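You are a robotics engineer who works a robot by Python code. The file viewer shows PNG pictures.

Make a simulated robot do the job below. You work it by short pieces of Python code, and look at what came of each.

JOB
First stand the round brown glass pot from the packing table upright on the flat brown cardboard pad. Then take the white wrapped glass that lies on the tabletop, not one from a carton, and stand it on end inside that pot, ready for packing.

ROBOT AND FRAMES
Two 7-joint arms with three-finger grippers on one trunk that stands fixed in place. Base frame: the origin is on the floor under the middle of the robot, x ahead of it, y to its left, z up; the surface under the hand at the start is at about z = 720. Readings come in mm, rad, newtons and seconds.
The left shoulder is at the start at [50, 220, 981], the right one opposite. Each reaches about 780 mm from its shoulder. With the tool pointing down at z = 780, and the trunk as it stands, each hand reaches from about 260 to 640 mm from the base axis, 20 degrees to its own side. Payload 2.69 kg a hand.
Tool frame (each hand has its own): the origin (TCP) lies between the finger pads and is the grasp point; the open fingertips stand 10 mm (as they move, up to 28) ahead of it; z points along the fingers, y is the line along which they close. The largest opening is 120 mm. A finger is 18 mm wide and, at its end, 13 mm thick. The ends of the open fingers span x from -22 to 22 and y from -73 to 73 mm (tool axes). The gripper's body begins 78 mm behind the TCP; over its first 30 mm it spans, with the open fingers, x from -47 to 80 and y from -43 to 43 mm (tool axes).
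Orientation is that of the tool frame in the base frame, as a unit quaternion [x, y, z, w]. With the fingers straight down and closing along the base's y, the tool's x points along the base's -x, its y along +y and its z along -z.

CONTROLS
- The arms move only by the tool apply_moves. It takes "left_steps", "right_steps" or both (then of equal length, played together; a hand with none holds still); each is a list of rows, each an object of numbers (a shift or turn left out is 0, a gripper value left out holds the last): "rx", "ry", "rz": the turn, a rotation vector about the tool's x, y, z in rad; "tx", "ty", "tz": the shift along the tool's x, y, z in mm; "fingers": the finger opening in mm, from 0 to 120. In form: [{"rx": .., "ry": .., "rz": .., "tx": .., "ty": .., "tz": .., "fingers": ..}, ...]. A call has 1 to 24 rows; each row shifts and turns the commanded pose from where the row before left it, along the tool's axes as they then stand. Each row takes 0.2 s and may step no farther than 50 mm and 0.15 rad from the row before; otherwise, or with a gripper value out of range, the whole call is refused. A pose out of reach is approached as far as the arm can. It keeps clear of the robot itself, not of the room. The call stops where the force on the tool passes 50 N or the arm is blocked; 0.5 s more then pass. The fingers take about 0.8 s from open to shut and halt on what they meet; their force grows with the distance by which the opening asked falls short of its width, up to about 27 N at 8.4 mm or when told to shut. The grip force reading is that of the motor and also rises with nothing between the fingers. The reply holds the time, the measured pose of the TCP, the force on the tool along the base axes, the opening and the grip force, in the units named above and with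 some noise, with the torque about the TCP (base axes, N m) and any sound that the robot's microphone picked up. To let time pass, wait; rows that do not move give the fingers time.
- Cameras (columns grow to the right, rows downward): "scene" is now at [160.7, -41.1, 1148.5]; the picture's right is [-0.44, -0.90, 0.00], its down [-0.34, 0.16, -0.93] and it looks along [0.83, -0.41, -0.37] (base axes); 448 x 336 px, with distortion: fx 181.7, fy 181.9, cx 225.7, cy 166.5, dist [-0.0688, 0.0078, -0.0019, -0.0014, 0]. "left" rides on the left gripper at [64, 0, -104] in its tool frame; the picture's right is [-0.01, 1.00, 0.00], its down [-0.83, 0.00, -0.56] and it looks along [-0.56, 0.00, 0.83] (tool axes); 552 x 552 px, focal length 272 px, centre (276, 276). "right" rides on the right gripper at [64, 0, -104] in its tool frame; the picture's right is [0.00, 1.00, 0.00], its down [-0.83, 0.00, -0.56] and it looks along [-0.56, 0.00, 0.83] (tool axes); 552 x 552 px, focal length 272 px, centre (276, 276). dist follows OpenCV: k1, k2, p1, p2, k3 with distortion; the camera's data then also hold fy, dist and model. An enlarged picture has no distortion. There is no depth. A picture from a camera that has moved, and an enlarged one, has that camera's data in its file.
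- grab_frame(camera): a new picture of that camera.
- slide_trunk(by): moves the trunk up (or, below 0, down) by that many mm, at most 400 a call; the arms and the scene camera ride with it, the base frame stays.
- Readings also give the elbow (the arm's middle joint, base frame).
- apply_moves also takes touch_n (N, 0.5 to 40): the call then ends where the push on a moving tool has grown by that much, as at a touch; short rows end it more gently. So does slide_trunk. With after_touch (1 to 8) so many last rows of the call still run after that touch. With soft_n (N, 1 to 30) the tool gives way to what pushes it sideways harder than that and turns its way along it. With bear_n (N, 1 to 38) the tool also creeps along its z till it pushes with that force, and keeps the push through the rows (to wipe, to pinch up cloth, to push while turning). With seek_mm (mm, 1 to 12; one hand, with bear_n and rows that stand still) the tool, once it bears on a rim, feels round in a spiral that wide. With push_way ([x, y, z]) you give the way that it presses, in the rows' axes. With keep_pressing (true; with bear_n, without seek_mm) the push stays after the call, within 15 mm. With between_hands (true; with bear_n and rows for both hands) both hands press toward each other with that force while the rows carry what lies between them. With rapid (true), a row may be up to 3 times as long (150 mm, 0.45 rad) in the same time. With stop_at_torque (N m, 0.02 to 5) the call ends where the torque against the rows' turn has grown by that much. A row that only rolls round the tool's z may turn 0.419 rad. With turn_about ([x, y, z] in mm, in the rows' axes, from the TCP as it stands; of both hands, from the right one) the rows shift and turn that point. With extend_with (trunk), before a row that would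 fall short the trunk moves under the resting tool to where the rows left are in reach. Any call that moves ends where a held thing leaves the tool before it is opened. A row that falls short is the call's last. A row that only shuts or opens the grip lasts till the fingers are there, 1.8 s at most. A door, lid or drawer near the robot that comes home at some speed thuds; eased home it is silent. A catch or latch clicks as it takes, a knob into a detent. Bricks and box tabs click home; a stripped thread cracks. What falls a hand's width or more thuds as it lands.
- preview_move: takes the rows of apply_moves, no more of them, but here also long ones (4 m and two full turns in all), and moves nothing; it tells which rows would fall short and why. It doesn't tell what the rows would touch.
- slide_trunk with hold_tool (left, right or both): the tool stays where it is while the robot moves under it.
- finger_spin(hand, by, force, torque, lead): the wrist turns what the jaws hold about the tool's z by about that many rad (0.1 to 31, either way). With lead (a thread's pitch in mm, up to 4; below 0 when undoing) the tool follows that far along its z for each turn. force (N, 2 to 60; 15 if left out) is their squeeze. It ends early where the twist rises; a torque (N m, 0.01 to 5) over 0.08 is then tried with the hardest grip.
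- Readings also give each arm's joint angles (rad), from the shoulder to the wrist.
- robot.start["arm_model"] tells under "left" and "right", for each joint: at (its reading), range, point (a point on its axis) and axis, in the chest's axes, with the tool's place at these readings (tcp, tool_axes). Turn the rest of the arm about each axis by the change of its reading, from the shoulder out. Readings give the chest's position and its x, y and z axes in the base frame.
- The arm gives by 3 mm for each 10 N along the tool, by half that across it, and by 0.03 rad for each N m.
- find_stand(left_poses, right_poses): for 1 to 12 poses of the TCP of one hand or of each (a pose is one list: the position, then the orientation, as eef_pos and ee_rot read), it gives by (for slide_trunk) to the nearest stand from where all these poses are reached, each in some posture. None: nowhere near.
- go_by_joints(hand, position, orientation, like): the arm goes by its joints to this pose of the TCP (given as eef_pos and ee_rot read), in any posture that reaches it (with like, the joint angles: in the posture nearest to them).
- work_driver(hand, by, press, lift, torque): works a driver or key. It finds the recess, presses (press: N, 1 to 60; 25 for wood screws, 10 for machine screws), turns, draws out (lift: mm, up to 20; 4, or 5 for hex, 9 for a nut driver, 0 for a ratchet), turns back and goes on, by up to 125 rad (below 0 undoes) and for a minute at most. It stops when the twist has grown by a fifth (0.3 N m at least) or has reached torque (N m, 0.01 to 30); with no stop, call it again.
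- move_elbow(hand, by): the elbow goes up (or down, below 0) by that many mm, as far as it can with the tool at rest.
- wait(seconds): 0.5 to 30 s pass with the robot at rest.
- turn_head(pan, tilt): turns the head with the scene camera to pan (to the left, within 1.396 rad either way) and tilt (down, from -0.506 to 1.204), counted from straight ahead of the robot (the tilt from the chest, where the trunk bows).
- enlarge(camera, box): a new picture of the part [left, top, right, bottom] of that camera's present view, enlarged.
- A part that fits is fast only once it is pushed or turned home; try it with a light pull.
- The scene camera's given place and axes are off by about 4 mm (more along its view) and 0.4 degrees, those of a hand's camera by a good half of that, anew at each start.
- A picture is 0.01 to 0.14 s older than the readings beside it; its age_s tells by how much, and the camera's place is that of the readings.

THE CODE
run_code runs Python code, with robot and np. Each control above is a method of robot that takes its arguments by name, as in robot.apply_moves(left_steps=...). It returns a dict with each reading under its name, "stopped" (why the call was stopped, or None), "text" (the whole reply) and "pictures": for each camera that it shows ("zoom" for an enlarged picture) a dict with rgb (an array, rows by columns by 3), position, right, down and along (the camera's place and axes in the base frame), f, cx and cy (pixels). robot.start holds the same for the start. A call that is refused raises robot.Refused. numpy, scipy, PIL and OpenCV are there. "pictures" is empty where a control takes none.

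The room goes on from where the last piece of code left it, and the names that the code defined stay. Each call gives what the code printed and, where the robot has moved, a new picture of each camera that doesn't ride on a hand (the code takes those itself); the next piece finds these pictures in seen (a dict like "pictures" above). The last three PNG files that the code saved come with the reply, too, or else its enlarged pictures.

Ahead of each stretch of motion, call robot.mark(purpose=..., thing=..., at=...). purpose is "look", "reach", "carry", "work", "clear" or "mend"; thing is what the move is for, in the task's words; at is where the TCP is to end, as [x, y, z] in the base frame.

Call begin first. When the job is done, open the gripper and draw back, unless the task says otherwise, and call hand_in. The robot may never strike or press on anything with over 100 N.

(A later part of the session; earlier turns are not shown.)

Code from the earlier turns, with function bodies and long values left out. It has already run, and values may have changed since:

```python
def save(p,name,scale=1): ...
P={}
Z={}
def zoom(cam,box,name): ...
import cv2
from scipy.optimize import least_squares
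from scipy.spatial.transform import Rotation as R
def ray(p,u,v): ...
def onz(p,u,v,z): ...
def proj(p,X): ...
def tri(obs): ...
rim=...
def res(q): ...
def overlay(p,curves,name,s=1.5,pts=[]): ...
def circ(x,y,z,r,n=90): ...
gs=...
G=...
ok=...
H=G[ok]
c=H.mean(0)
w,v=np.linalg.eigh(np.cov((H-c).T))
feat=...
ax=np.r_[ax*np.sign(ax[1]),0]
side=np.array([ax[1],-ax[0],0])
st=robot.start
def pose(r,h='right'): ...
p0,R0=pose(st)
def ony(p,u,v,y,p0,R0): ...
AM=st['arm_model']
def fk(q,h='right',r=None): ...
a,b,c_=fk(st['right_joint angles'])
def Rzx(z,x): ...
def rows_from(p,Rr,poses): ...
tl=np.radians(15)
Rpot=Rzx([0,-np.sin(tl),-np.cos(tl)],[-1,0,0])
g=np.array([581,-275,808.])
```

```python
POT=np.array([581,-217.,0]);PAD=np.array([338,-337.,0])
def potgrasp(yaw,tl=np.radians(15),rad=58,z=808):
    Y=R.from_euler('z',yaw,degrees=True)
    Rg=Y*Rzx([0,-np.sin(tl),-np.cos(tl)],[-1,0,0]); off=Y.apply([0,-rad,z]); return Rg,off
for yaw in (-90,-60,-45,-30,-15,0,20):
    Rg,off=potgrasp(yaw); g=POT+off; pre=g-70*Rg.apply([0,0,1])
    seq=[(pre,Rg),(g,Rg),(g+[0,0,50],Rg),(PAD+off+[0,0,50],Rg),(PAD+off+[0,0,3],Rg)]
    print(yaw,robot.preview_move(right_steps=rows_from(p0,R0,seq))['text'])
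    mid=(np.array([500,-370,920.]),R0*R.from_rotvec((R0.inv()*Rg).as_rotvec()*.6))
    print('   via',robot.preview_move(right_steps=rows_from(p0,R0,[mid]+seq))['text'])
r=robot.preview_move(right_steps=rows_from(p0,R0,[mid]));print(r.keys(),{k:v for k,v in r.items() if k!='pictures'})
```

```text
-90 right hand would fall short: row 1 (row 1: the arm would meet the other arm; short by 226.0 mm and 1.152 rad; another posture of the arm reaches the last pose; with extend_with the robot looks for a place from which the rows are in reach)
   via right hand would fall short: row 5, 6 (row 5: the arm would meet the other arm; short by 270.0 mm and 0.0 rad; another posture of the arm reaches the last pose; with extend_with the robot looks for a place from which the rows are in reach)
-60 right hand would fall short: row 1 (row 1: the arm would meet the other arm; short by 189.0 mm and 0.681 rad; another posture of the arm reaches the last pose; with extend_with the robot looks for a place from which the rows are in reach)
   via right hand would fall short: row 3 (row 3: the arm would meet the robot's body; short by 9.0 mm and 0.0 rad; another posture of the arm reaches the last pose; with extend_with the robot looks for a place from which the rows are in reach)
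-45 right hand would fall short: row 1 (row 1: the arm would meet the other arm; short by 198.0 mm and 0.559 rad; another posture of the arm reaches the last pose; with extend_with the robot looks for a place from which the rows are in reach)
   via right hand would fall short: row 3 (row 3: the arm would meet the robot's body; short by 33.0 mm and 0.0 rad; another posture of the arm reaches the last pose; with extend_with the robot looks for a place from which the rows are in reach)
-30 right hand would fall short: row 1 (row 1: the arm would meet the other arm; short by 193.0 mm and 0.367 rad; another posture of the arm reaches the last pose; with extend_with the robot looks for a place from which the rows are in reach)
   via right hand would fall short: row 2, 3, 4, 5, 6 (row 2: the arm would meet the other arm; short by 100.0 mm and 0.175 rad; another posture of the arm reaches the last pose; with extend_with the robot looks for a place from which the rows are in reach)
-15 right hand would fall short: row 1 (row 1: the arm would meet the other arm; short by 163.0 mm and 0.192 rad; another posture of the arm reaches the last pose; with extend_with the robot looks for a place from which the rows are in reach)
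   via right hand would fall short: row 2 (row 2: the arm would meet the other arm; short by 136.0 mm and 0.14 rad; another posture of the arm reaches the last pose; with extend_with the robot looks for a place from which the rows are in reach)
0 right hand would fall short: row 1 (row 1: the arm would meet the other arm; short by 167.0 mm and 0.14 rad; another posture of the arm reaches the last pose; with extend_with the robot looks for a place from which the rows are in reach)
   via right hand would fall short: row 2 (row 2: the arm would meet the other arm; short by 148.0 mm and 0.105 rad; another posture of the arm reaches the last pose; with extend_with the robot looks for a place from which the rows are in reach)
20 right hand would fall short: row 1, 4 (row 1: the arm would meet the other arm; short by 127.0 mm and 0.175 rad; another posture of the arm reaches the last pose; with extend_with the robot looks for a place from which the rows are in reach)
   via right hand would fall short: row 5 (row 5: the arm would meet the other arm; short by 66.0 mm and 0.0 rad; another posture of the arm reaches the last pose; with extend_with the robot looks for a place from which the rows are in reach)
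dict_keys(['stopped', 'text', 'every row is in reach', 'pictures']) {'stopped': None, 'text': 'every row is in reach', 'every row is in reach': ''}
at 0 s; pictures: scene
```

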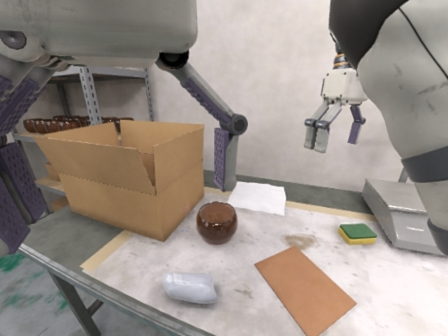

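```python
def swivel(pts,h='right'):
    S,E,W=pts[1],pts[3],pts[5];u=(W-S)/np.linalg.norm(W-S);up=np.array([0,0,1.])-u*u[2];up/=np.linalg.norm(up);out=np.cross(u,up)*(1 if h=='right' else -1)
    return np.arctan2((E-S)@out,(E-S)@up)
def ik(p,Rr,sw,q0,h='right',r=None):
    lo,hi=np.array(AM[h]['range']).T
    def f(q):
        a,b,pts=fk(q,h,r);return np.r_[(a-p)/100,(b.inv()*Rr).as_rotvec()*2,0.3*(swivel(pts,h)-np.radians(sw))]
    s=least_squares(f,np.clip(q0,lo+1e-3,hi-1e-3),bounds=(lo,hi));return s.x,np.abs(s.fun).max()
q0=np.array(st['right_joint angles']);print(np.degrees(swivel(fk(q0)[2])))
ax=np.array([np.cos(np.radians(53)),np.sin(np.radians(53)),0]);up=np.array([0,0,1.])
s45=np.sqrt(.5)
Rgl=Rzx(ax-up,-ax-up);pgl=np.array([433,-86,757.])-32*ax
keys=[]
for yaw in (0,-45):
    Rg,off=potgrasp(yaw);keys+=[('pot%d'%yaw,POT+off,Rg),('pad%d'%yaw,PAD+off,Rg)]
keys.append(('glass',pgl,Rgl))
for yw in (0,37,80,127):
    keys.append(('ins%d'%yw,PAD+[0,0,835],R.from_euler('z',yw,degrees=True)*Rzx(-ax-up,-ax+up)))
    keys.append(('pre%d'%yw,PAD+[0,0,945],R.from_euler('z',yw,degrees=True)*Rzx(-ax-up,-ax+up)))
for n,p,Rr in keys:
    q=q0
    for sw in (0,30,60,90,120):
        q,e=ik(p,Rr,sw,q);pts=fk(q)[2];print(n,sw,q.round(2),round(e,3),'E',pts[3].round(),'W',pts[5].round())
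```

```text
-48.88814189866932
pot0 0 [ 2.5  -0.    0.    0.86 -0.28 -1.21  0.1 ] 0.0 E [ 320. -219. 1092.] W [ 581. -218. 1021.]
pot0 30 [ 2.45  0.2   0.49  0.86 -0.81 -1.33  0.3 ] 0.0 E [ 321. -264. 1080.] W [ 581. -218. 1021.]
pot0 60 [ 2.31  0.35  1.01  0.86 -1.3  -1.53  0.41] 0.0 E [ 324. -297. 1047.] W [ 581. -218. 1021.]
pot0 90 [ 2.09  0.41  1.57  0.86 -1.78 -1.75  0.42] 0.0 E [ 327. -309. 1002.] W [ 581. -218. 1021.]
pot0 120 [ 1.88  0.35  2.13  0.86 -2.28 -1.95  0.32] 0.0 E [ 331. -297.  957.] W [ 581. -218. 1021.]
pad0 0 [ 2.97 -0.22 -0.64  2.15  0.57 -0.53 -0.92] 0.156 E [ 235. -171. 1202.] W [ 341. -340. 1019.]
pad0 30 [ 2.97 -0.2  -0.63  2.13  0.52 -0.53 -0.87] 0.306 E [ 236. -177. 1202.] W [ 344. -341. 1016.]
pad0 60 [ 2.97 -0.18 -0.61  2.12  0.46 -0.53 -0.82] 0.455 E [ 237. -184. 1203.] W [ 348. -343. 1014.]
pad0 90 [ 2.97 -0.15 -0.59  2.1   0.39 -0.52 -0.75] 0.603 E [ 237. -192. 1203.] W [ 352. -344. 1011.]
pad0 120 [ 2.97 -0.12 -0.56  2.08  0.3  -0.52 -0.66] 0.749 E [ 238. -201. 1204.] W [ 357. -345. 1008.]
pot-45 0 [ 2.51 -0.    0.    0.87 -0.19 -1.39  0.84] 0.0 E [ 320. -219. 1093.] W [ 580. -218. 1021.]
pot-45 30 [ 2.46  0.2   0.49  0.87 -0.69 -1.48  1.05] 0.0 E [ 321. -264. 1081.] W [ 580. -218. 1021.]
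pot-45 60 [ 2.31  0.35  1.01  0.87 -1.16 -1.66  1.18] 0.0 E [ 324. -298. 1047.] W [ 580. -218. 1021.]
pot-45 90 [ 2.09  0.41  1.57  0.87 -1.63 -1.89  1.22] 0.0 E [ 327. -310. 1002.] W [ 580. -218. 1021.]
pot-45 120 [ 1.96  0.39  1.9   0.87 -1.91 -2.01  1.2 ] 0.067 E [ 329. -307.  974.] W [ 580. -219. 1020.]
pad-45 0 [ 2.97 -0.22 -0.64  2.15  0.41 -0.71 -0.03] 0.156 E [ 235. -172. 1202.] W [ 341. -340. 1018.]
pad-45 30 [ 2.97 -0.2  -0.63  2.13  0.37 -0.71  0.01] 0.304 E [ 236. -179. 1202.] W [ 344. -342. 1016.]
pad-45 60 [ 2.97 -0.17 -0.6   2.11  0.31 -0.71  0.07] 0.452 E [ 237. -187. 1203.] W [ 349. -343. 1013.]
pad-45 90 [ 2.97 -0.13 -0.58  2.09  0.25 -0.72  0.13] 0.597 E [ 238. -197. 1204.] W [ 354. -345. 1009.]
pad-45 120 [ 2.97 -0.09 -0.54  2.07  0.16 -0.72  0.22] 0.739 E [ 239. -208. 1204.] W [ 360. -346. 1005.]
glass 0 [ 2.85  0.02 -0.05  2.31  2.06 -0.75 -3.  ] 0.006 E [ 266. -228. 1178.] W [ 320. -236.  913.]
glass 30 [ 2.86  0.18  0.02  2.27  1.98 -0.58 -3.  ] 0.112 E [ 261. -271. 1177.] W [ 329. -239.  917.]
glass 60 [ 2.56  0.92  0.64  2.31  0.72  0.34 -2.16] 0.0 E [ 223. -441. 1059.] W [ 320. -236.  913.]
glass 90 [ 1.74  1.14  1.61  2.31  1.07  0.74 -2.76] 0.0 E [ 192. -472.  941.] W [ 320. -236.  913.]
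glass 120 [ 1.02  0.95  2.45  2.31  1.07  1.12 -3.  ] 0.022 E [ 168. -446.  839.] W [ 319. -235.  913.]
ins0 0 [ 2.92 -0.01  0.01  1.85 -0.63 -1.25 -0.51] 0.0 E [ 252. -216. 1192.] W [ 432. -213.  991.]
ins0 30 [ 2.84  0.38  0.37  1.85 -0.98 -1.56 -0.2 ] 0.0 E [ 254. -319. 1165.] W [ 432. -213.  991.]
ins0 60 [ 2.58  0.71  0.85  1.85 -1.24 -1.95 -0.01] 0.0 E [ 258. -394. 1089.] W [ 432. -213.  991.]
ins0 90 [ 2.51  0.76  0.95  1.86 -1.28 -2.01  0.01] 0.13 E [ 257. -404. 1074.] W [ 430. -214.  992.]
ins0 120 [ 2.51  0.77  0.96  1.87 -1.29 -2.01  0.02] 0.283 E [ 255. -407. 1072.] W [ 429. -215.  992.]
pre0 0 [ 2.97 -0.4  -0.45  1.65 -0.16 -1.43 -1.14] 0.177 E [ 229. -117. 1188.] W [ 458. -222. 1089.]
pre0 30 [ 2.97 -0.4  -0.44  1.65 -0.17 -1.43 -1.13] 0.333 E [ 229. -117. 1188.] W [ 458. -220. 1088.]
pre0 60 [ 2.95  0.58  0.67  1.77 -1.03 -2.01 -0.23] 0.058 E [ 219. -366. 1170.] W [ 431. -213. 1101.]
pre0 90 [ 2.94  0.6   0.68  1.78 -1.04 -2.01 -0.22] 0.209 E [ 217. -370. 1168.] W [ 428. -214. 1102.]
pre0 120 [ 2.94  0.62  0.7   1.79 -1.05 -2.01 -0.21] 0.36 E [ 216. -374. 1165.] W [ 426. -216. 1102.]
ins37 0 [ 2.97 -0.4  -0.1   2.14 -0.71 -0.72 -0.8 ] 0.197 E [ 229. -108. 1183.] W [ 366. -178.  961.]
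ins37 30 [ 2.97  0.43  0.44  2.26 -1.39 -1.44 -0.32] 0.02 E [ 227. -331. 1185.] W [ 339. -181.  990.]
ins37 60 [ 2.69  0.76  0.83  2.26 -1.55 -1.86 -0.28] 0.0 E [ 238. -404. 1106.] W [ 338. -181.  991.]
ins37 90 [ 2.52  0.85  1.03  2.26 -1.62 -2.01 -0.29] 0.106 E [ 241. -422. 1070.] W [ 338. -183.  992.]
ins37 120 [ 2.52  0.86  1.04  2.26 -1.62 -2.01 -0.3 ] 0.259 E [ 239. -425. 1068.] W [ 337. -185.  993.]
pre37 0 [ 2.97 -0.4  -0.33  1.71 -0.35 -1.19 -1.39] 0.608 E [ 229. -114. 1186.] W [ 452. -199. 1058.]
pre37 30 [ 2.97 -0.4  -0.32  1.72 -0.36 -1.19 -1.37] 0.606 E [ 229. -114. 1186.] W [ 451. -196. 1056.]
pre37 60 [ 2.97 -0.4  -0.3   1.72 -0.38 -1.19 -1.35] 0.603 E [ 229. -114. 1186.] W [ 451. -193. 1053.]
pre37 90 [ 2.97 -0.4  -0.29  1.72 -0.39 -1.2  -1.33] 0.621 E [ 229. -113. 1186.] W [ 450. -190. 1050.]
pre37 120 [ 2.97 -0.4  -0.28  1.73 -0.4  -1.2  -1.32] 0.776 E [ 229. -113. 1186.] W [ 450. -187. 1048.]
ins80 0 [ 2.97 -0.4  -0.18  2.51  0.7   0.48 -2.81] 0.414 E [ 229. -111. 1184.] W [ 274. -219.  941.]
ins80 30 [ 2.97 -0.4  -0.15  2.51  0.77  0.51 -2.86] 0.416 E [ 229. -110. 1184.] W [ 274. -214.  938.]
ins80 60 [ 2.97 -0.29 -0.06  2.51  0.92  0.65 -3.  ] 0.434 E [ 235. -139. 1192.] W [ 272. -206.  933.]
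ins80 90 [ 2.97 -0.26 -0.05  2.51  0.92  0.67 -3.  ] 0.544 E [ 236. -147. 1194.] W [ 272. -207.  933.]
ins80 120 [ 2.97 -0.23 -0.04  2.51  0.92  0.7  -3.  ] 0.692 E [ 238. -155. 1195.] W [ 272. -207.  932.]
pre80 0 [ 2.97 -0.4  -0.82  1.84  0.55 -0.85 -3.  ] 0.864 E [ 226. -125. 1194.] W [ 394. -322. 1116.]
pre80 30 [ 2.97 -0.4  -0.81  1.85  0.55 -0.85 -3.  ] 0.859 E [ 226. -125. 1194.] W [ 394. -321. 1115.]
pre80 60 [ 2.97 -0.4  -0.81  1.85  0.55 -0.84 -3.  ] 0.855 E [ 226. -125. 1194.] W [ 394. -321. 1114.]
pre80 90 [ 2.97 -0.4  -0.81  1.85  0.55 -0.83 -3.  ] 0.85 E [ 226. -125. 1194.] W [ 394. -320. 1112.]
pre80 120 [ 2.97 -0.4  -0.8   1.86  0.55 -0.82 -3.  ] 0.853 E [ 226. -125. 1194.] W [ 393. -320. 1111.]
ins127 0 [ 2.97 -0.13 -0.96  2.51  1.83 -1.11  0.78] 0.207 E [ 232. -205. 1209.] W [ 213. -377. 1001.]
ins127 30 [ 2.97 -0.11 -0.95  2.51  1.84 -1.11  0.75] 0.323 E [ 233. -211. 1209.] W [ 212. -379.  998.]
ins127 60 [ 2.97 -0.09 -0.94  2.51  1.85 -1.11  0.73] 0.476 E [ 233. -217. 1209.] W [ 211. -380.  995.]
ins127 90 [ 2.97 -0.07 -0.94  2.51  1.87 -1.11  0.7 ] 0.628 E [ 233. -223. 1209.] W [ 209. -382.  991.]
ins127 120 [ 2.97 -0.04 -0.93  2.51  1.88 -1.11  0.68] 0.781 E [ 233. -230. 1208.] W [ 208. -383.  987.]
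pre127 0 [ 2.97 -0.4  -1.37  2.51  1.56 -1.46  1.05] 0.241 E [ 216. -131. 1204.] W [ 178. -373. 1090.]
pre127 30 [ 2.97 -0.4  -1.37  2.51  1.56 -1.46  1.05] 0.398 E [ 216. -131. 1204.] W [ 178. -373. 1090.]
pre127 60 [ 2.97 -0.4  -1.37  2.51  1.56 -1.46  1.05] 0.555 E [ 216. -131. 1204.] W [ 178. -373. 1090.]
pre127 90 [ 2.97 -0.4  -1.37  2.51  1.57 -1.46  1.05] 0.712 E [ 216. -131. 1204.] W [ 178. -373. 1090.]
pre127 120 [ 2.97 -0.4  -1.37  2.51  1.57 -1.46  1.05] 0.869 E [ 216. -131. 1204.] W [ 178. -373. 1090.]
at 0 s; pictures: none, as the robot has not moved
```

```python
print('flap top near',[onz(P['scene'],307/2,292/2,z).round() for z in (1000,1020,1040)],'far',[onz(P['scene'],409/2,251/2,z).round() for z in (980,1000,1020,1040)])
nC=np.array([-0.719,-0.695,0]);cC=np.array([620,-56,0.])
for yaw in (0,-20):
  Rg,off=potgrasp(yaw); g=POT+off; pre=g-80*Rg.apply([0,0,1])
  for sw in (35,60):
    q,e=ik(pre,Rg,sw,np.array([2.31,0.35,1.01,0.86,-1.3,-1.53,0.41]));print(yaw,sw,q.round(2),e,pre)
    for s in np.linspace(0,1,7):
        a,b,pts=fk(q0+(q-q0)*s);print('   ',a.round(),b.apply([0,0,1]).round(2),'E',pts[3].round(),'W',pts[5].round(),'carton',round((a-cC)@nC))
for n,p,Rr in keys[:4]+[('padup',keys[1][1]+[0,0,40],keys[1][2])]:
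    for sw in (30,45,60,90):
        q,e=ik(p,Rr,sw,np.array([2.5,1.1,1.0,2.1,-1.3,-1.2,0.]));pts=fk(q)[2];print(n,sw,q.round(2),round(e,3),'E',pts[3].round(),'W',pts[5].round())
```

```text
flap top near [array([ 742.,  -76., 1000.]), array([ 664.,  -72., 1020.]), array([ 586.,  -67., 1040.])] far [array([1153., -390.,  980.]), array([1036., -348., 1000.]), array([ 918., -307., 1020.]), array([ 800., -266., 1040.])]
0 35 [ 2.51  0.16  0.6   0.71 -0.85 -1.55  0.27] 1.4779288903810084e-14 [ 581.    -254.294  885.274]
    [ 386. -408. 1060.] [ 0.  0. -1.] E [ 229. -200. 1211.] W [ 385. -409. 1281.] carton 414
    [ 409. -391. 1003.] [-0.23 -0.05 -0.97] E [ 251. -211. 1192.] W [ 460. -381. 1217.] carton 384
    [ 435. -370.  957.] [-0.35 -0.14 -0.92] E [ 270. -220. 1173.] W [ 513. -338. 1160.] carton 351
    [ 467. -343.  921.] [-0.36 -0.24 -0.9 ] E [ 286. -228. 1153.] W [ 547. -290. 1119.] carton 309
    [ 504. -312.  896.] [-0.28 -0.31 -0.91] E [ 299. -235. 1133.] W [ 566. -245. 1096.] carton 261
    [ 543. -280.  884.] [-0.15 -0.31 -0.94] E [ 309. -242. 1115.] W [ 576. -212. 1091.] carton 211
    [ 581. -254.  885.] [ 0.   -0.26 -0.97] E [ 316. -249. 1099.] W [ 581. -197. 1098.] carton 166
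0 60 [ 2.41  0.26  1.04  0.71 -1.25 -1.69  0.34] 9.094328283406698e-15 [ 581.    -254.294  885.274]
    [ 386. -408. 1060.] [ 0.  0. -1.] E [ 229. -200. 1211.] W [ 385. -409. 1281.] carton 414
    [ 404. -383.  988.] [-0.31 -0.03 -0.95] E [ 256. -214. 1188.] W [ 473. -376. 1197.] carton 383
    [ 426. -357.  935.] [-0.47 -0.16 -0.87] E [ 279. -226. 1163.] W [ 529. -322. 1127.] carton 348
    [ 458. -326.  897.] [-0.46 -0.29 -0.84] E [ 296. -236. 1138.] W [ 559. -263. 1083.] carton 304
    [ 498. -292.  876.] [-0.34 -0.35 -0.87] E [ 308. -246. 1115.] W [ 572. -214. 1068.] carton 252
    [ 540. -263.  873.] [-0.17 -0.33 -0.93] E [ 316. -257. 1095.] W [ 578. -190. 1077.] carton 201
    [ 581. -254.  885.] [ 0.   -0.26 -0.97] E [ 322. -270. 1077.] W [ 581. -197. 1098.] carton 166
-20 35 [ 2.47  0.13  0.61  0.61 -0.82 -1.66  0.56] 1.657724624237744e-11 [ 568.245 -252.045  885.274]
    [ 386. -408. 1060.] [ 0.  0. -1.] E [ 229. -200. 1211.] W [ 385. -409. 1281.] carton 414
    [ 411. -386. 1004.] [-0.24 -0.04 -0.97] E [ 253. -210. 1191.] W [ 464. -376. 1218.] carton 380
    [ 438. -361.  960.] [-0.37 -0.14 -0.92] E [ 273. -218. 1169.] W [ 519. -330. 1162.] carton 343
    [ 469. -332.  925.] [-0.38 -0.24 -0.89] E [ 290. -224. 1147.] W [ 553. -280. 1122.] carton 301
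    [ 502. -301.  901.] [-0.32 -0.29 -0.9 ] E [ 303. -230. 1126.] W [ 572. -236. 1099.] carton 255
    [ 536. -272.  888.] [-0.21 -0.29 -0.93] E [ 314. -235. 1106.] W [ 582. -207. 1094.] carton 210
    [ 568. -252.  885.] [-0.09 -0.24 -0.97] E [ 321. -242. 1087.] W [ 588. -199. 1098.] carton 173
-20 60 [ 2.38  0.22  1.04  0.61 -1.22 -1.78  0.63] 1.1368683772161603e-15 [ 568.245 -252.045  885.274]
    [ 386. -408. 1060.] [ 0.  0. -1.] E [ 229. -200. 1211.] W [ 385. -409. 1281.] carton 414
    [ 407. -379.  991.] [-0.32 -0.04 -0.95] E [ 257. -212. 1187.] W [ 476. -371. 1200.] carton 378
    [ 430. -349.  940.] [-0.47 -0.16 -0.87] E [ 280. -222. 1161.] W [ 533. -313. 1132.] carton 340
    [ 462. -315.  905.] [-0.46 -0.29 -0.84] E [ 298. -230. 1135.] W [ 564. -252. 1090.] carton 294
    [ 498. -282.  885.] [-0.36 -0.34 -0.87] E [ 311. -238. 1111.] W [ 577. -206. 1076.] carton 244
    [ 535. -257.  880.] [-0.22 -0.32 -0.92] E [ 320. -247. 1089.] W [ 583. -186. 1083.] carton 200
    [ 568. -252.  885.] [-0.09 -0.24 -0.97] E [ 326. -258. 1070.] W [ 588. -199. 1098.] carton 173
pot0 30 [ 2.45  0.2   0.49  0.86 -0.81 -1.33  0.3 ] 0.0 E [ 321. -264. 1080.] W [ 581. -218. 1021.]
pot0 45 [ 2.39  0.28  0.74  0.86 -1.06 -1.42  0.37] 0.0 E [ 322. -283. 1065.] W [ 581. -218. 1021.]
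pot0 60 [ 2.31  0.35  1.01  0.86 -1.3  -1.53  0.41] 0.0 E [ 324. -297. 1047.] W [ 581. -218. 1021.]
pot0 90 [ 2.09  0.41  1.57  0.86 -1.78 -1.75  0.42] 0.0 E [ 327. -309. 1002.] W [ 581. -218. 1021.]
pad0 30 [ 2.97  1.25  0.62  2.14 -1.55 -1.62  0.75] 0.245 E [ 131. -491. 1054.] W [ 346. -332. 1018.]
pad0 45 [ 2.97  1.27  0.63  2.15 -1.56 -1.63  0.75] 0.172 E [ 127. -493. 1050.] W [ 344. -334. 1019.]
pad0 60 [ 2.97  1.29  0.64  2.15 -1.57 -1.64  0.74] 0.1 E [ 124. -495. 1046.] W [ 341. -336. 1020.]
pad0 90 [ 2.42  1.4   1.28  2.16 -1.65 -1.8   0.73] 0.0 E [ 124. -502. 1003.] W [ 338. -338. 1021.]
pot-45 30 [ 2.46  0.2   0.49  0.87 -0.69 -1.48  1.05] 0.0 E [ 321. -264. 1081.] W [ 580. -218. 1021.]
pot-45 45 [ 2.39  0.29  0.74  0.87 -0.93 -1.57  1.13] 0.0 E [ 322. -283. 1066.] W [ 580. -218. 1021.]
pot-45 60 [ 2.31  0.35  1.01  0.87 -1.16 -1.66  1.18] 0.0 E [ 324. -298. 1047.] W [ 580. -218. 1021.]
pot-45 90 [ 2.09  0.41  1.57  0.87 -1.63 -1.89  1.22] 0.0 E [ 327. -310. 1002.] W [ 580. -218. 1021.]
pad-45 30 [ 2.97  1.25  0.62  2.14 -1.37 -1.7   1.53] 0.245 E [ 130. -491. 1054.] W [ 346. -332. 1017.]
pad-45 45 [ 2.97  1.27  0.63  2.15 -1.38 -1.71  1.52] 0.173 E [ 127. -493. 1050.] W [ 343. -334. 1018.]
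pad-45 60 [ 2.97  1.29  0.65  2.15 -1.39 -1.73  1.52] 0.101 E [ 124. -495. 1046.] W [ 341. -336. 1019.]
pad-45 90 [ 2.42  1.4   1.28  2.16 -1.46 -1.89  1.54] 0.0 E [ 123. -502. 1003.] W [ 337. -338. 1021.]
padup 30 [ 2.97  1.27  0.77  2.11 -1.49 -1.76  0.72] 0.273 E [ 127. -492. 1055.] W [ 346. -333. 1058.]
padup 45 [ 2.97  1.28  0.78  2.11 -1.49 -1.76  0.71] 0.199 E [ 125. -493. 1052.] W [ 344. -334. 1059.]
padup 60 [ 2.97  1.3   0.79  2.12 -1.5  -1.77  0.71] 0.125 E [ 123. -494. 1049.] W [ 341. -336. 1060.]
padup 90 [ 2.71  1.36  1.1   2.13 -1.54 -1.85  0.71] 0.0 E [ 124. -499. 1026.] W [ 338. -338. 1061.]
at 0 s; pictures: none, as the robot has not moved
```

```python
Rg,off=potgrasp(0); g=POT+off; pre=g-85*Rg.apply([0,0,1])
q,e=ik(pre,Rg,60,np.array([2.31,0.35,1.01,0.86,-1.3,-1.53,0.41]))
robot.mark(purpose='reach',thing='round brown glass pot',at=g.tolist())
r=robot.go_by_joints(hand='right',position=pre.tolist(),orientation=Rg.as_quat().tolist(),like=q.tolist())
print(r['text'])
P['r1']=robot.grab_frame(camera='right')['pictures']['right']
overlay(P['r1'],[(circ(581,-217,817.5,56),'lime')],'r1.png',2,[(g,'red')])
```

```text
clock: 3.4
left_eef_pos: [279.2, -30.5, 1089.8]
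left_ee_rot: [-0.001, 1.0, 0.0, 0.002]
left_contact_force: [-0.5, -0.2, -0.3]
left_ft_torque: [-0.02, -0.01, 0.0]
left_width: 120.1
left_gripper_force: 0.1
left_joint angles: [2.96, 0.087, 1.597, 1.349, -0.651, -1.833, 1.407]
left_elbow: [218.0, 217.7, 1218.5]
right_eef_pos: [580.9, -253.4, 890.1]
right_ee_rot: [0.001, 0.992, -0.13, -0.001]
right_contact_force: [-0.4, -0.2, -0.6]
right_ft_torque: [0.0, -0.01, -0.04]
right_width: 120.1
right_gripper_force: 0.0
right_joint angles: [2.4, 0.25, 1.07, 0.691, -1.278, -1.709, 0.339]
right_elbow: [323.2, -267.4, 1076.9]
trunk travel left (down, up): [-352.0, 86.0]
chest position: [31.7, 0.7, 989.3]
chest axes: [[0.9024, -0.0001, -0.4308], [0.0, 1.0, -0.0001], [0.4308, 0.0001, 0.9024]]
head pan, tilt: [-0.454, 0.382]
at 3 s; pictures: scene, r1.png
```

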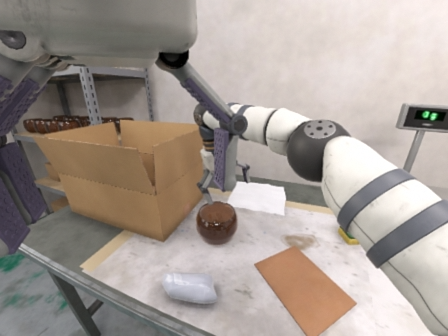

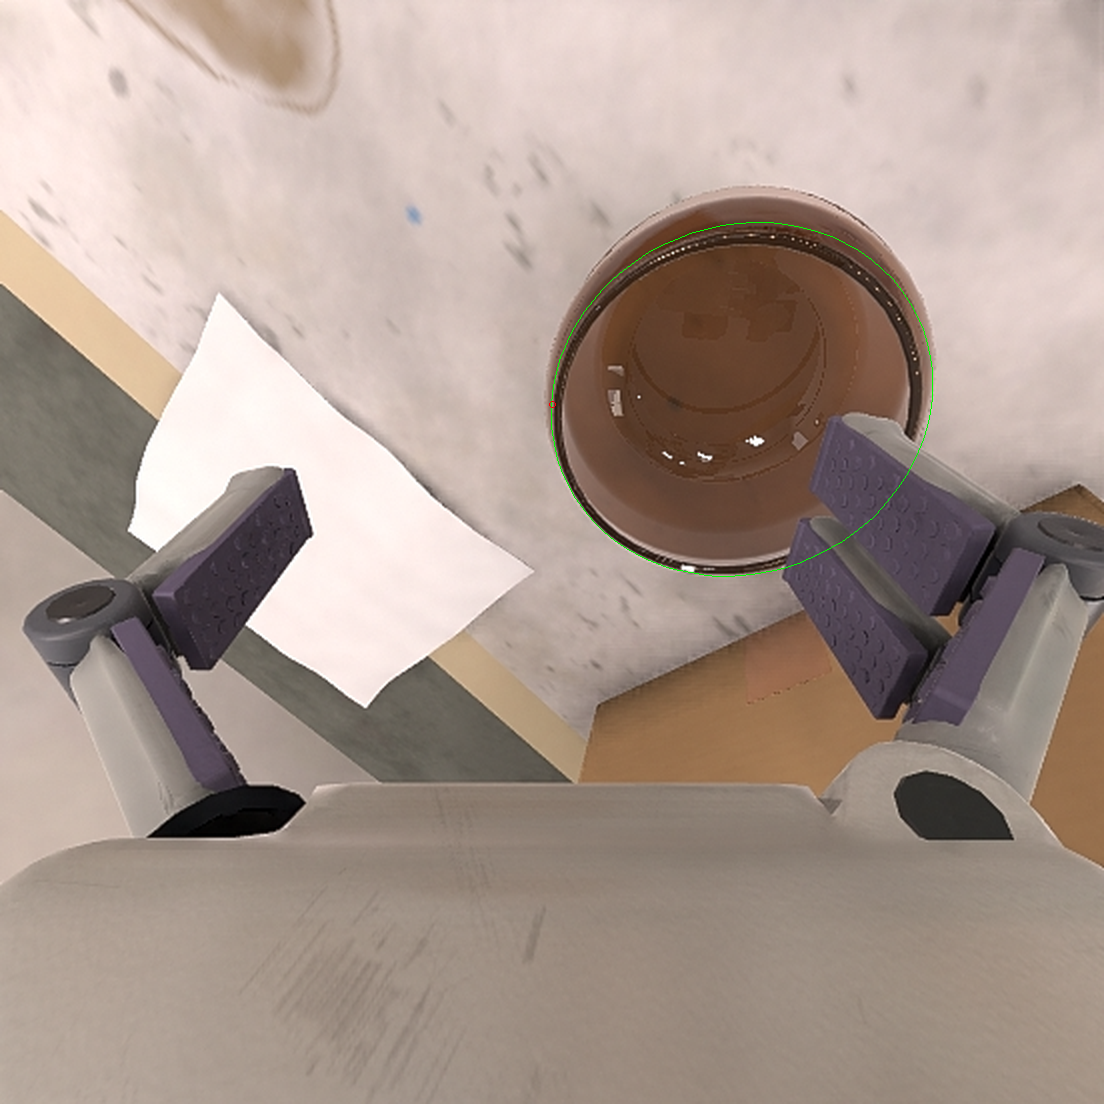

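```python
p=zoom('right',[265,85,480,300],'r_pot2')
Z['r1']=P['r1']
rim['r1']=(2,[(553,425),(565,358),(620,281),(700,240),(760,232),(830,248),(890,297),(922,380),(760,573),(700,574),(640,559),(580,508)])
f=least_squares(res,[560,-200,800,50]);print(f.x,np.round(f.fun,1))
for zz in (810,813,816,819):
  for k,(s,pts) in rim.items():
    gq=least_squares(lambda q:[np.hypot(*(onz(Z[k],u/s,v/s,zz)[:2]-q[:2]))-q[2] for u,v in pts],[580,-217,55]);print(zz,k,gq.x,np.abs(gq.fun).max().round(1))
print('blue dot',tri([(P['r1'],414/2,214/2),(P['right'],449/1.5,348/1.5)]))
print('paper corner',tri([(P['r1'],219/2,293/2),(P['right'],349/1.5,378/1.5)]))
overlay(p,[(circ(*f.x),'lime')],'r_pot2.png',1.5)
```

```text
r_pot2 (552, 552, 3) {'position': array([ 518.1, -227.1,  989.9]), 'right': array([-0.004,  0.966, -0.257]), 'down': array([0.832, 0.146, 0.535]), 'along': array([ 0.555, -0.212, -0.805]), 'f': 698.5, 'cx': 28.2, 'cy': 490.4, 'age_s': 0.063}
[ 582.707 -217.712  816.376   55.901] [ 0.2 -0.6  3.2  0.3  2.8 -0.2 -1.4 -0.5 -0.8  0.   0.4  1.1 -0.9  1.3
  0.  -0.1  1.3 -0.7 -1.8  2.4  1.7 -1.4 -1.6  0.7  1.9 -0.9 -1.1 -0.7
 -0.7 -0.4 -0.3 -0.8 -0.8 -0.6 -1.   0.1 -0.2]
810 s_pot [ 592.518 -221.215   57.52 ] 1.4
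810 l_pot [ 589.262 -220.465   57.128] 1.0
810 r_pot [ 585.229 -213.925   57.2  ] 0.3
810 r1 [ 585.153 -217.362   57.33 ] 0.7
813 s_pot [ 588.691 -219.618   57.01 ] 1.4
813 l_pot [ 586.332 -218.977   56.681] 1.0
813 r_pot [ 582.996 -215.579   56.715] 0.3
813 r1 [ 584.035 -217.524   56.374] 0.6
816 s_pot [ 584.864 -218.022   56.5  ] 1.4
816 l_pot [ 583.402 -217.49    56.233] 1.0
816 r_pot [ 580.764 -217.233   56.23 ] 0.3
816 r1 [ 582.917 -217.687   55.418] 0.6
819 s_pot [ 581.037 -216.426   55.991] 1.4
819 l_pot [ 580.472 -216.002   55.786] 1.0
819 r_pot [ 578.532 -218.887   55.746] 0.3
819 r1 [ 581.799 -217.849   54.462] 0.6
blue dot (array([ 527.5, -366. ,  717.1]), [0.6, 0.6])
paper corner (array([ 566.1, -487.4,  720.8]), [0.1, 0.1])
at 3 s; pictures: r_pot2.png
```

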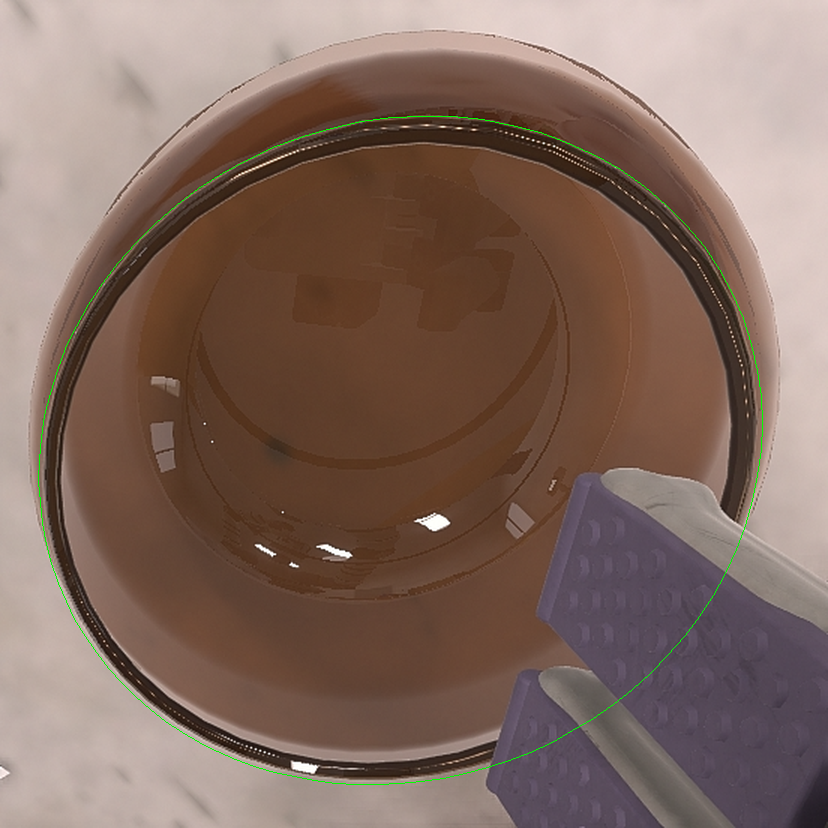

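```python
from scipy.interpolate import CubicSpline
def slerp(a,b,s): return a*R.from_rotvec((a.inv()*b).as_rotvec()*s)
def ease(n,mix=0.7):
    s=np.arange(1,n+1)/n; return mix*(s*s*(3-2*s))+(1-mix)*s
def brief(r,h='right'):
    print('stopped',r['stopped'],'t',r['clock'],{k[len(h)+1:]:v for k,v in r.items() if k.startswith(h)},r['chest position'])
    for l in r['text'].split('\n'):
        if not l.startswith(('left_','right_','clock','trunk travel','chest','head')): print('  >',l)
CMD=[pre.copy(),Rg]
def run(poses,**kw):
    global last
    rows=rows_from(CMD[0],CMD[1],poses)
    r=robot.apply_moves(right_steps=rows,**kw); last=r
    if r['stopped']: CMD[:]=pose(r)
    else: CMD[:]=[np.array(poses[-1][0],float),poses[-1][1]]
    brief(r); return r
def prev(poses): print(robot.preview_move(right_steps=rows_from(CMD[0],CMD[1],poses))['text'])
POT=np.array([583.3,-217.6,0])
Rg,off=potgrasp(0,rad=55,z=808.5); g=POT+off
n=7
path=[(pre+(g-pre)*s,Rg,w) for s,w in zip(ease(n),[90,60,40,36,36,36,36])]
prev(path+[(g+[0,0,40],Rg),(PAD+off+[0,0,40],Rg),(PAD+off,Rg)])
r=run(path)
P['r2']=robot.grab_frame(camera='right')['pictures']['right']
overlay(P['r2'],[(circ(583.3,-217.6,815,55.6),'lime')],'r2.png',1.5,[(g,'red')])
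```

```text
every row is in reach
stopped None t 5.3 {'eef_pos': [585.4, -272.2, 808.0], 'ee_rot': [0.001, 0.991, -0.131, -0.002], 'contact_force': [-0.4, 0.2, -1.0], 'ft_torque': [0.0, 0.01, -0.01], 'width': 36.5, 'gripper_force': 0.0, 'joint angles': [2.297, 0.323, 0.998, 0.813, -1.29, -1.529, 0.396], 'elbow': [326.1, -291.1, 1042.4], "joints allow a turn about the tool's z of": [2.618, -3.316]} [31.6, 0.6, 989.3]
  > right joints allow a turn about the tool's z of: [2.618, -3.316]
at 5 s; pictures: scene, r2.png
```

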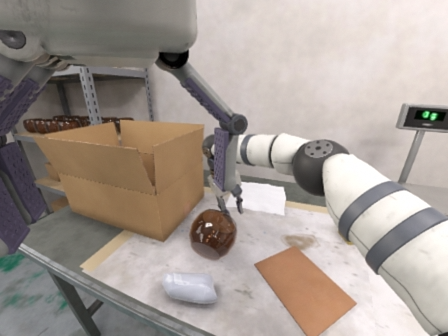

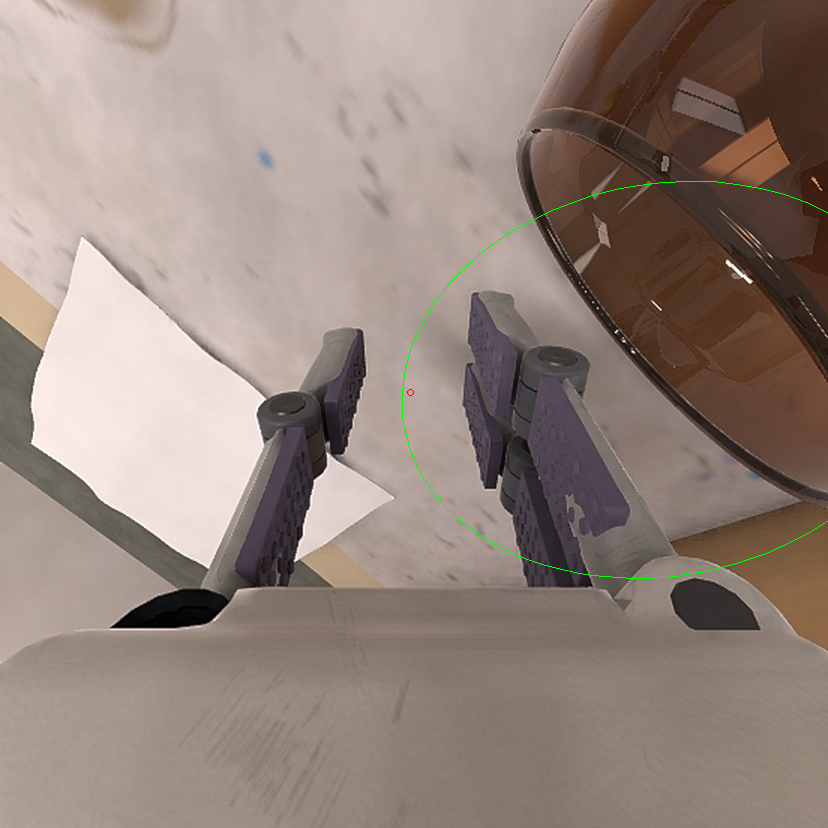

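```python
print(last['text'])
P['r3']=robot.grab_frame(camera='right')['pictures']['right'];save(P['r3'],'r3.png',1.5)
zoom('scene',[165,185,270,265],'s_pot3')
zoom('left',[125,225,265,365],'l_pot3')
```

```text
clock: 5.3
left_eef_pos: [279.1, -30.6, 1089.9]
left_ee_rot: [-0.001, 1.0, 0.0, 0.002]
left_contact_force: [-0.1, -0.3, 0.2]
left_ft_torque: [-0.01, -0.02, -0.03]
left_width: 120.1
left_gripper_force: 0.0
left_joint angles: [2.96, 0.087, 1.595, 1.349, -0.651, -1.833, 1.407]
left_elbow: [218.0, 217.7, 1218.5]
right_eef_pos: [585.4, -272.2, 808.0]
right_ee_rot: [0.001, 0.991, -0.131, -0.002]
right_contact_force: [-0.4, 0.2, -1.0]
right_ft_torque: [0.0, 0.01, -0.01]
right_width: 36.5
right_gripper_force: 0.0
right_joint angles: [2.297, 0.323, 0.998, 0.813, -1.29, -1.529, 0.396]
right_elbow: [326.1, -291.1, 1042.4]
right joints allow a turn about the tool's z of: [2.618, -3.316]
trunk travel left (down, up): [-352.0, 86.0]
chest position: [31.6, 0.6, 989.3]
chest axes: [[0.9025, 0.0, -0.4308], [0.0, 1.0, 0.0], [0.4308, 0.0, 0.9025]]
head pan, tilt: [-0.454, 0.382]
s_pot3 (333, 448, 3) {'position': array([ 160.7,  -41.1, 1148.5]), 'right': array([-0.438, -0.899,  0.   ]), 'down': array([-0.335,  0.163, -0.928]), 'along': array([ 0.834, -0.406, -0.373]), 'f': 727.9, 'cx': 257.4, 'cy': -74.2, 'age_s': 0.084}
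l_pot3 (552, 552, 3) {'position': array([ 215.1,  -30.5, 1193.2]), 'right': array([ 0.004,  1.   , -0.   ]), 'down': array([ 0.83 , -0.003,  0.558]), 'along': array([ 0.558, -0.002, -0.83 ]), 'f': 1072.7, 'cx': 595.4, 'cy': 201.1, 'age_s': 0.064}
at 5 s; pictures: r3.png, s_pot3.png, l_pot3.png
```

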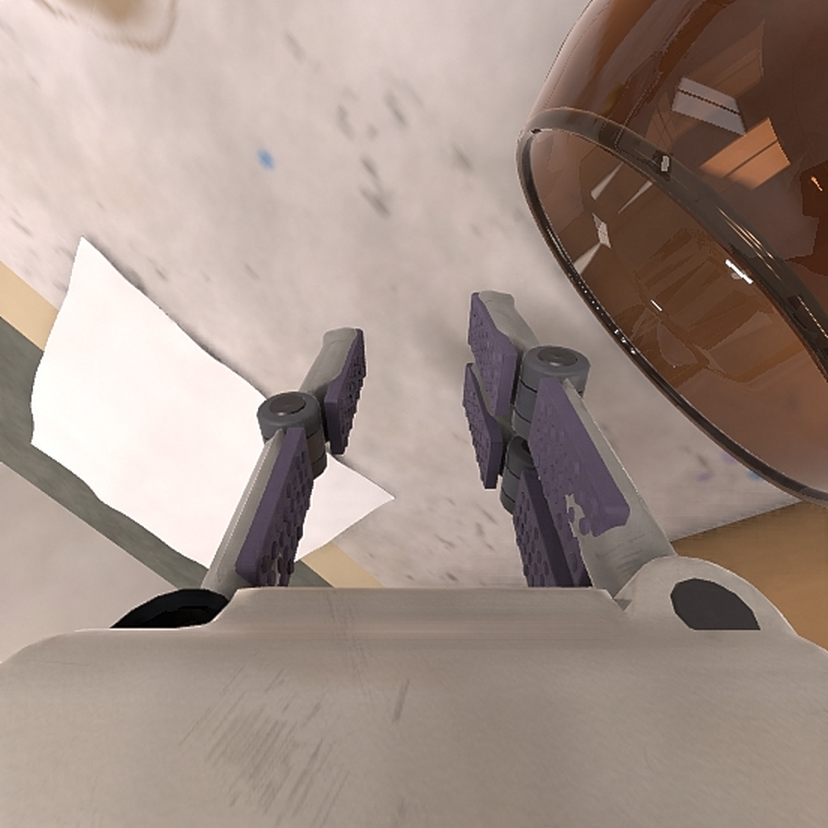

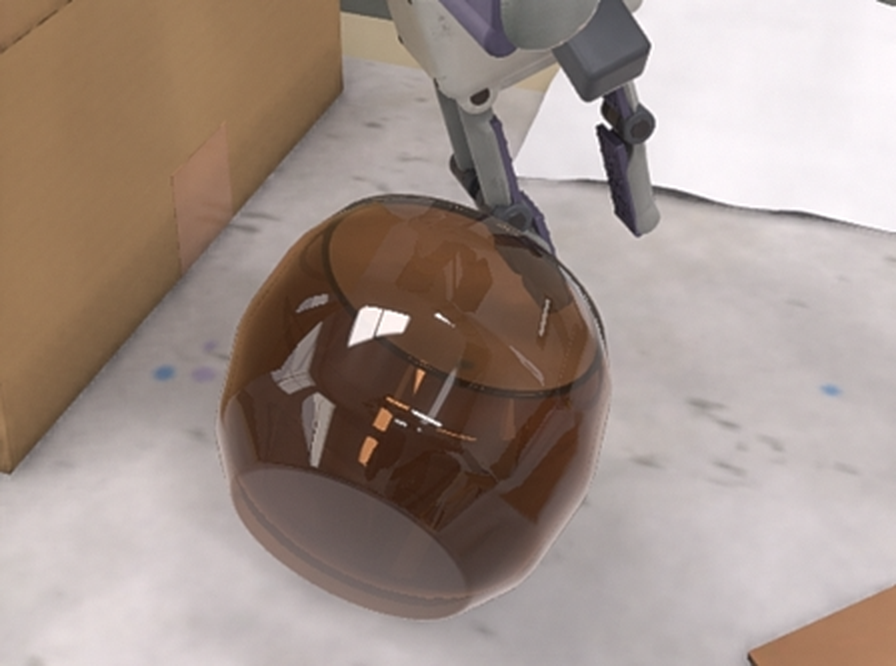

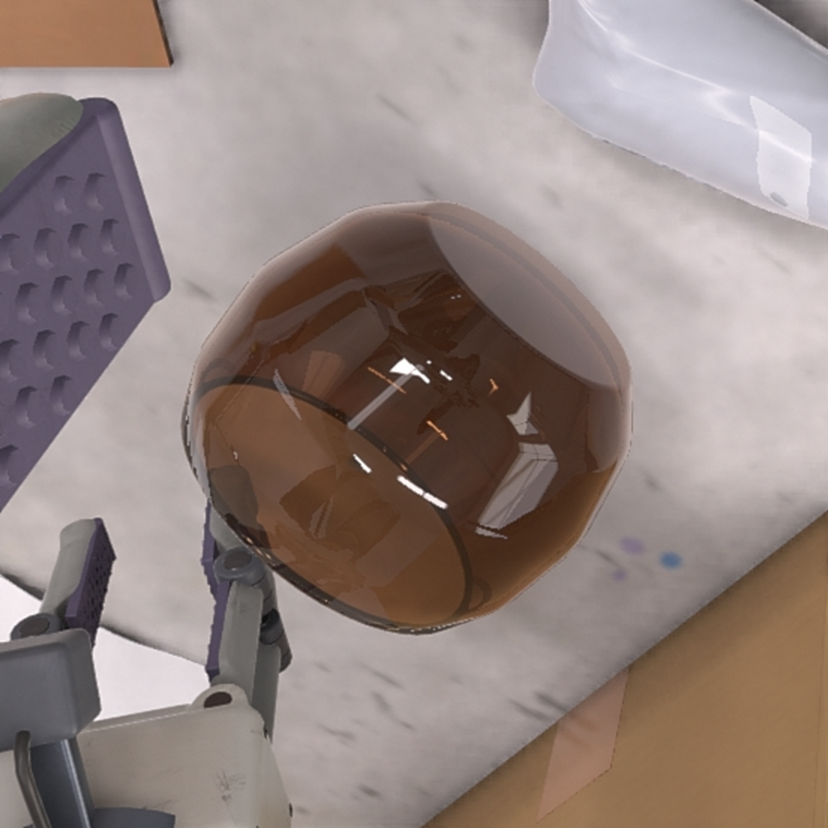

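```python
for k in('r1','r2','r3'):print(k,P[k]['position'],P[k]['along'])
Z['r3']=P['r3']
rim2={'s_pot3':(2,[(325,250),(336,220),(360,200),(400,196),(450,205),(520,236),(575,283),(605,340),(595,372),(560,390),(520,393),(470,384),(400,353),(345,305)]),
'l_pot3':(1.5,[(185,425),(197,389),(230,380),(280,390),(350,423),(420,480),(458,540),(470,590),(450,623),(410,632),(350,617),(290,582),(230,528),(195,470)]),
'r3':(1.5,[(522,160),(530,126),(562,118),(620,138),(690,186),(760,257),(820,330),(545,225),(600,315),(680,402),(760,465),(825,500)])}
def dirv(az,el): return np.array([np.cos(el)*np.cos(az),np.cos(el)*np.sin(az),np.sin(el)])
def circ3(c,nrm,r,n=360):
    a=np.cross(nrm,[0.01,0.02,1]);a/=np.linalg.norm(a);b=np.cross(nrm,a);t=np.linspace(0,2*np.pi,n)
    return c+r*(np.outer(np.cos(t),a)+np.outer(np.sin(t),b))
def res2(q,data):
    C=circ3(q[:3],dirv(q[3],q[4]),q[5],2000);out=[]
    for k,(s,pts) in data.items():
        for u,v in pts:
            o,d=ray(Z[k],u/s,v/s);out.append(np.linalg.norm(np.cross(C-o,d),axis=1).min())
    return out
f2=least_squares(res2,[560,-200,795,-0.8,0.3,54],args=(rim2,),x_scale=[1,1,1,.02,.02,1],diff_step=1e-3);print(f2.x,np.degrees(f2.x[3:5]),np.round(f2.fun,1))
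rc=f2.x[:3];rn=dirv(*f2.x[3:5])
prof=[(0,55.6),(18,62.5),(42,65),(72,58),(88,47),(95,40)]
for k in rim2: overlay(Z[k],[(circ3(rc-rn*h,rn,r_),'lime') for h,r_ in prof],k+'_o.png',rim2[k][0])
print([(h,circ3(rc-rn*h,rn,r_)[:,2].min().round(1)) for h,r_ in prof])
```

```text
r1 [ 518.1 -227.1  989.9] [ 0.555 -0.212 -0.805]
r2 [ 522.2 -244.9  908.2] [ 0.554 -0.214 -0.805]
r3 [ 522.2 -244.9  908.2] [ 0.554 -0.214 -0.805]
[ 558.115 -212.275  797.991   -0.807    0.268   54.448] [-46.231  15.357] [0.3 0.1 1.3 0.5 0.2 0.6 0.8 0.7 0.8 0.3 0.7 0.8 0.3 0.2 0.3 1.1 0.3 0.5
 0.1 0.9 0.  0.1 0.2 0.2 0.5 0.5 0.6 0.1 0.5 1.1 0.6 0.1 0.1 0.1 0.1 0.4
 0.7 0.2 0.7 0.8]
[(0, np.float64(744.4)), (18, np.float64(733.0)), (42, np.float64(724.2)), (72, np.float64(723.0)), (88, np.float64(729.4)), (95, np.float64(734.3))]
at 5 s; pictures: s_pot3_o.png, l_pot3_o.png, r3_o.png
```

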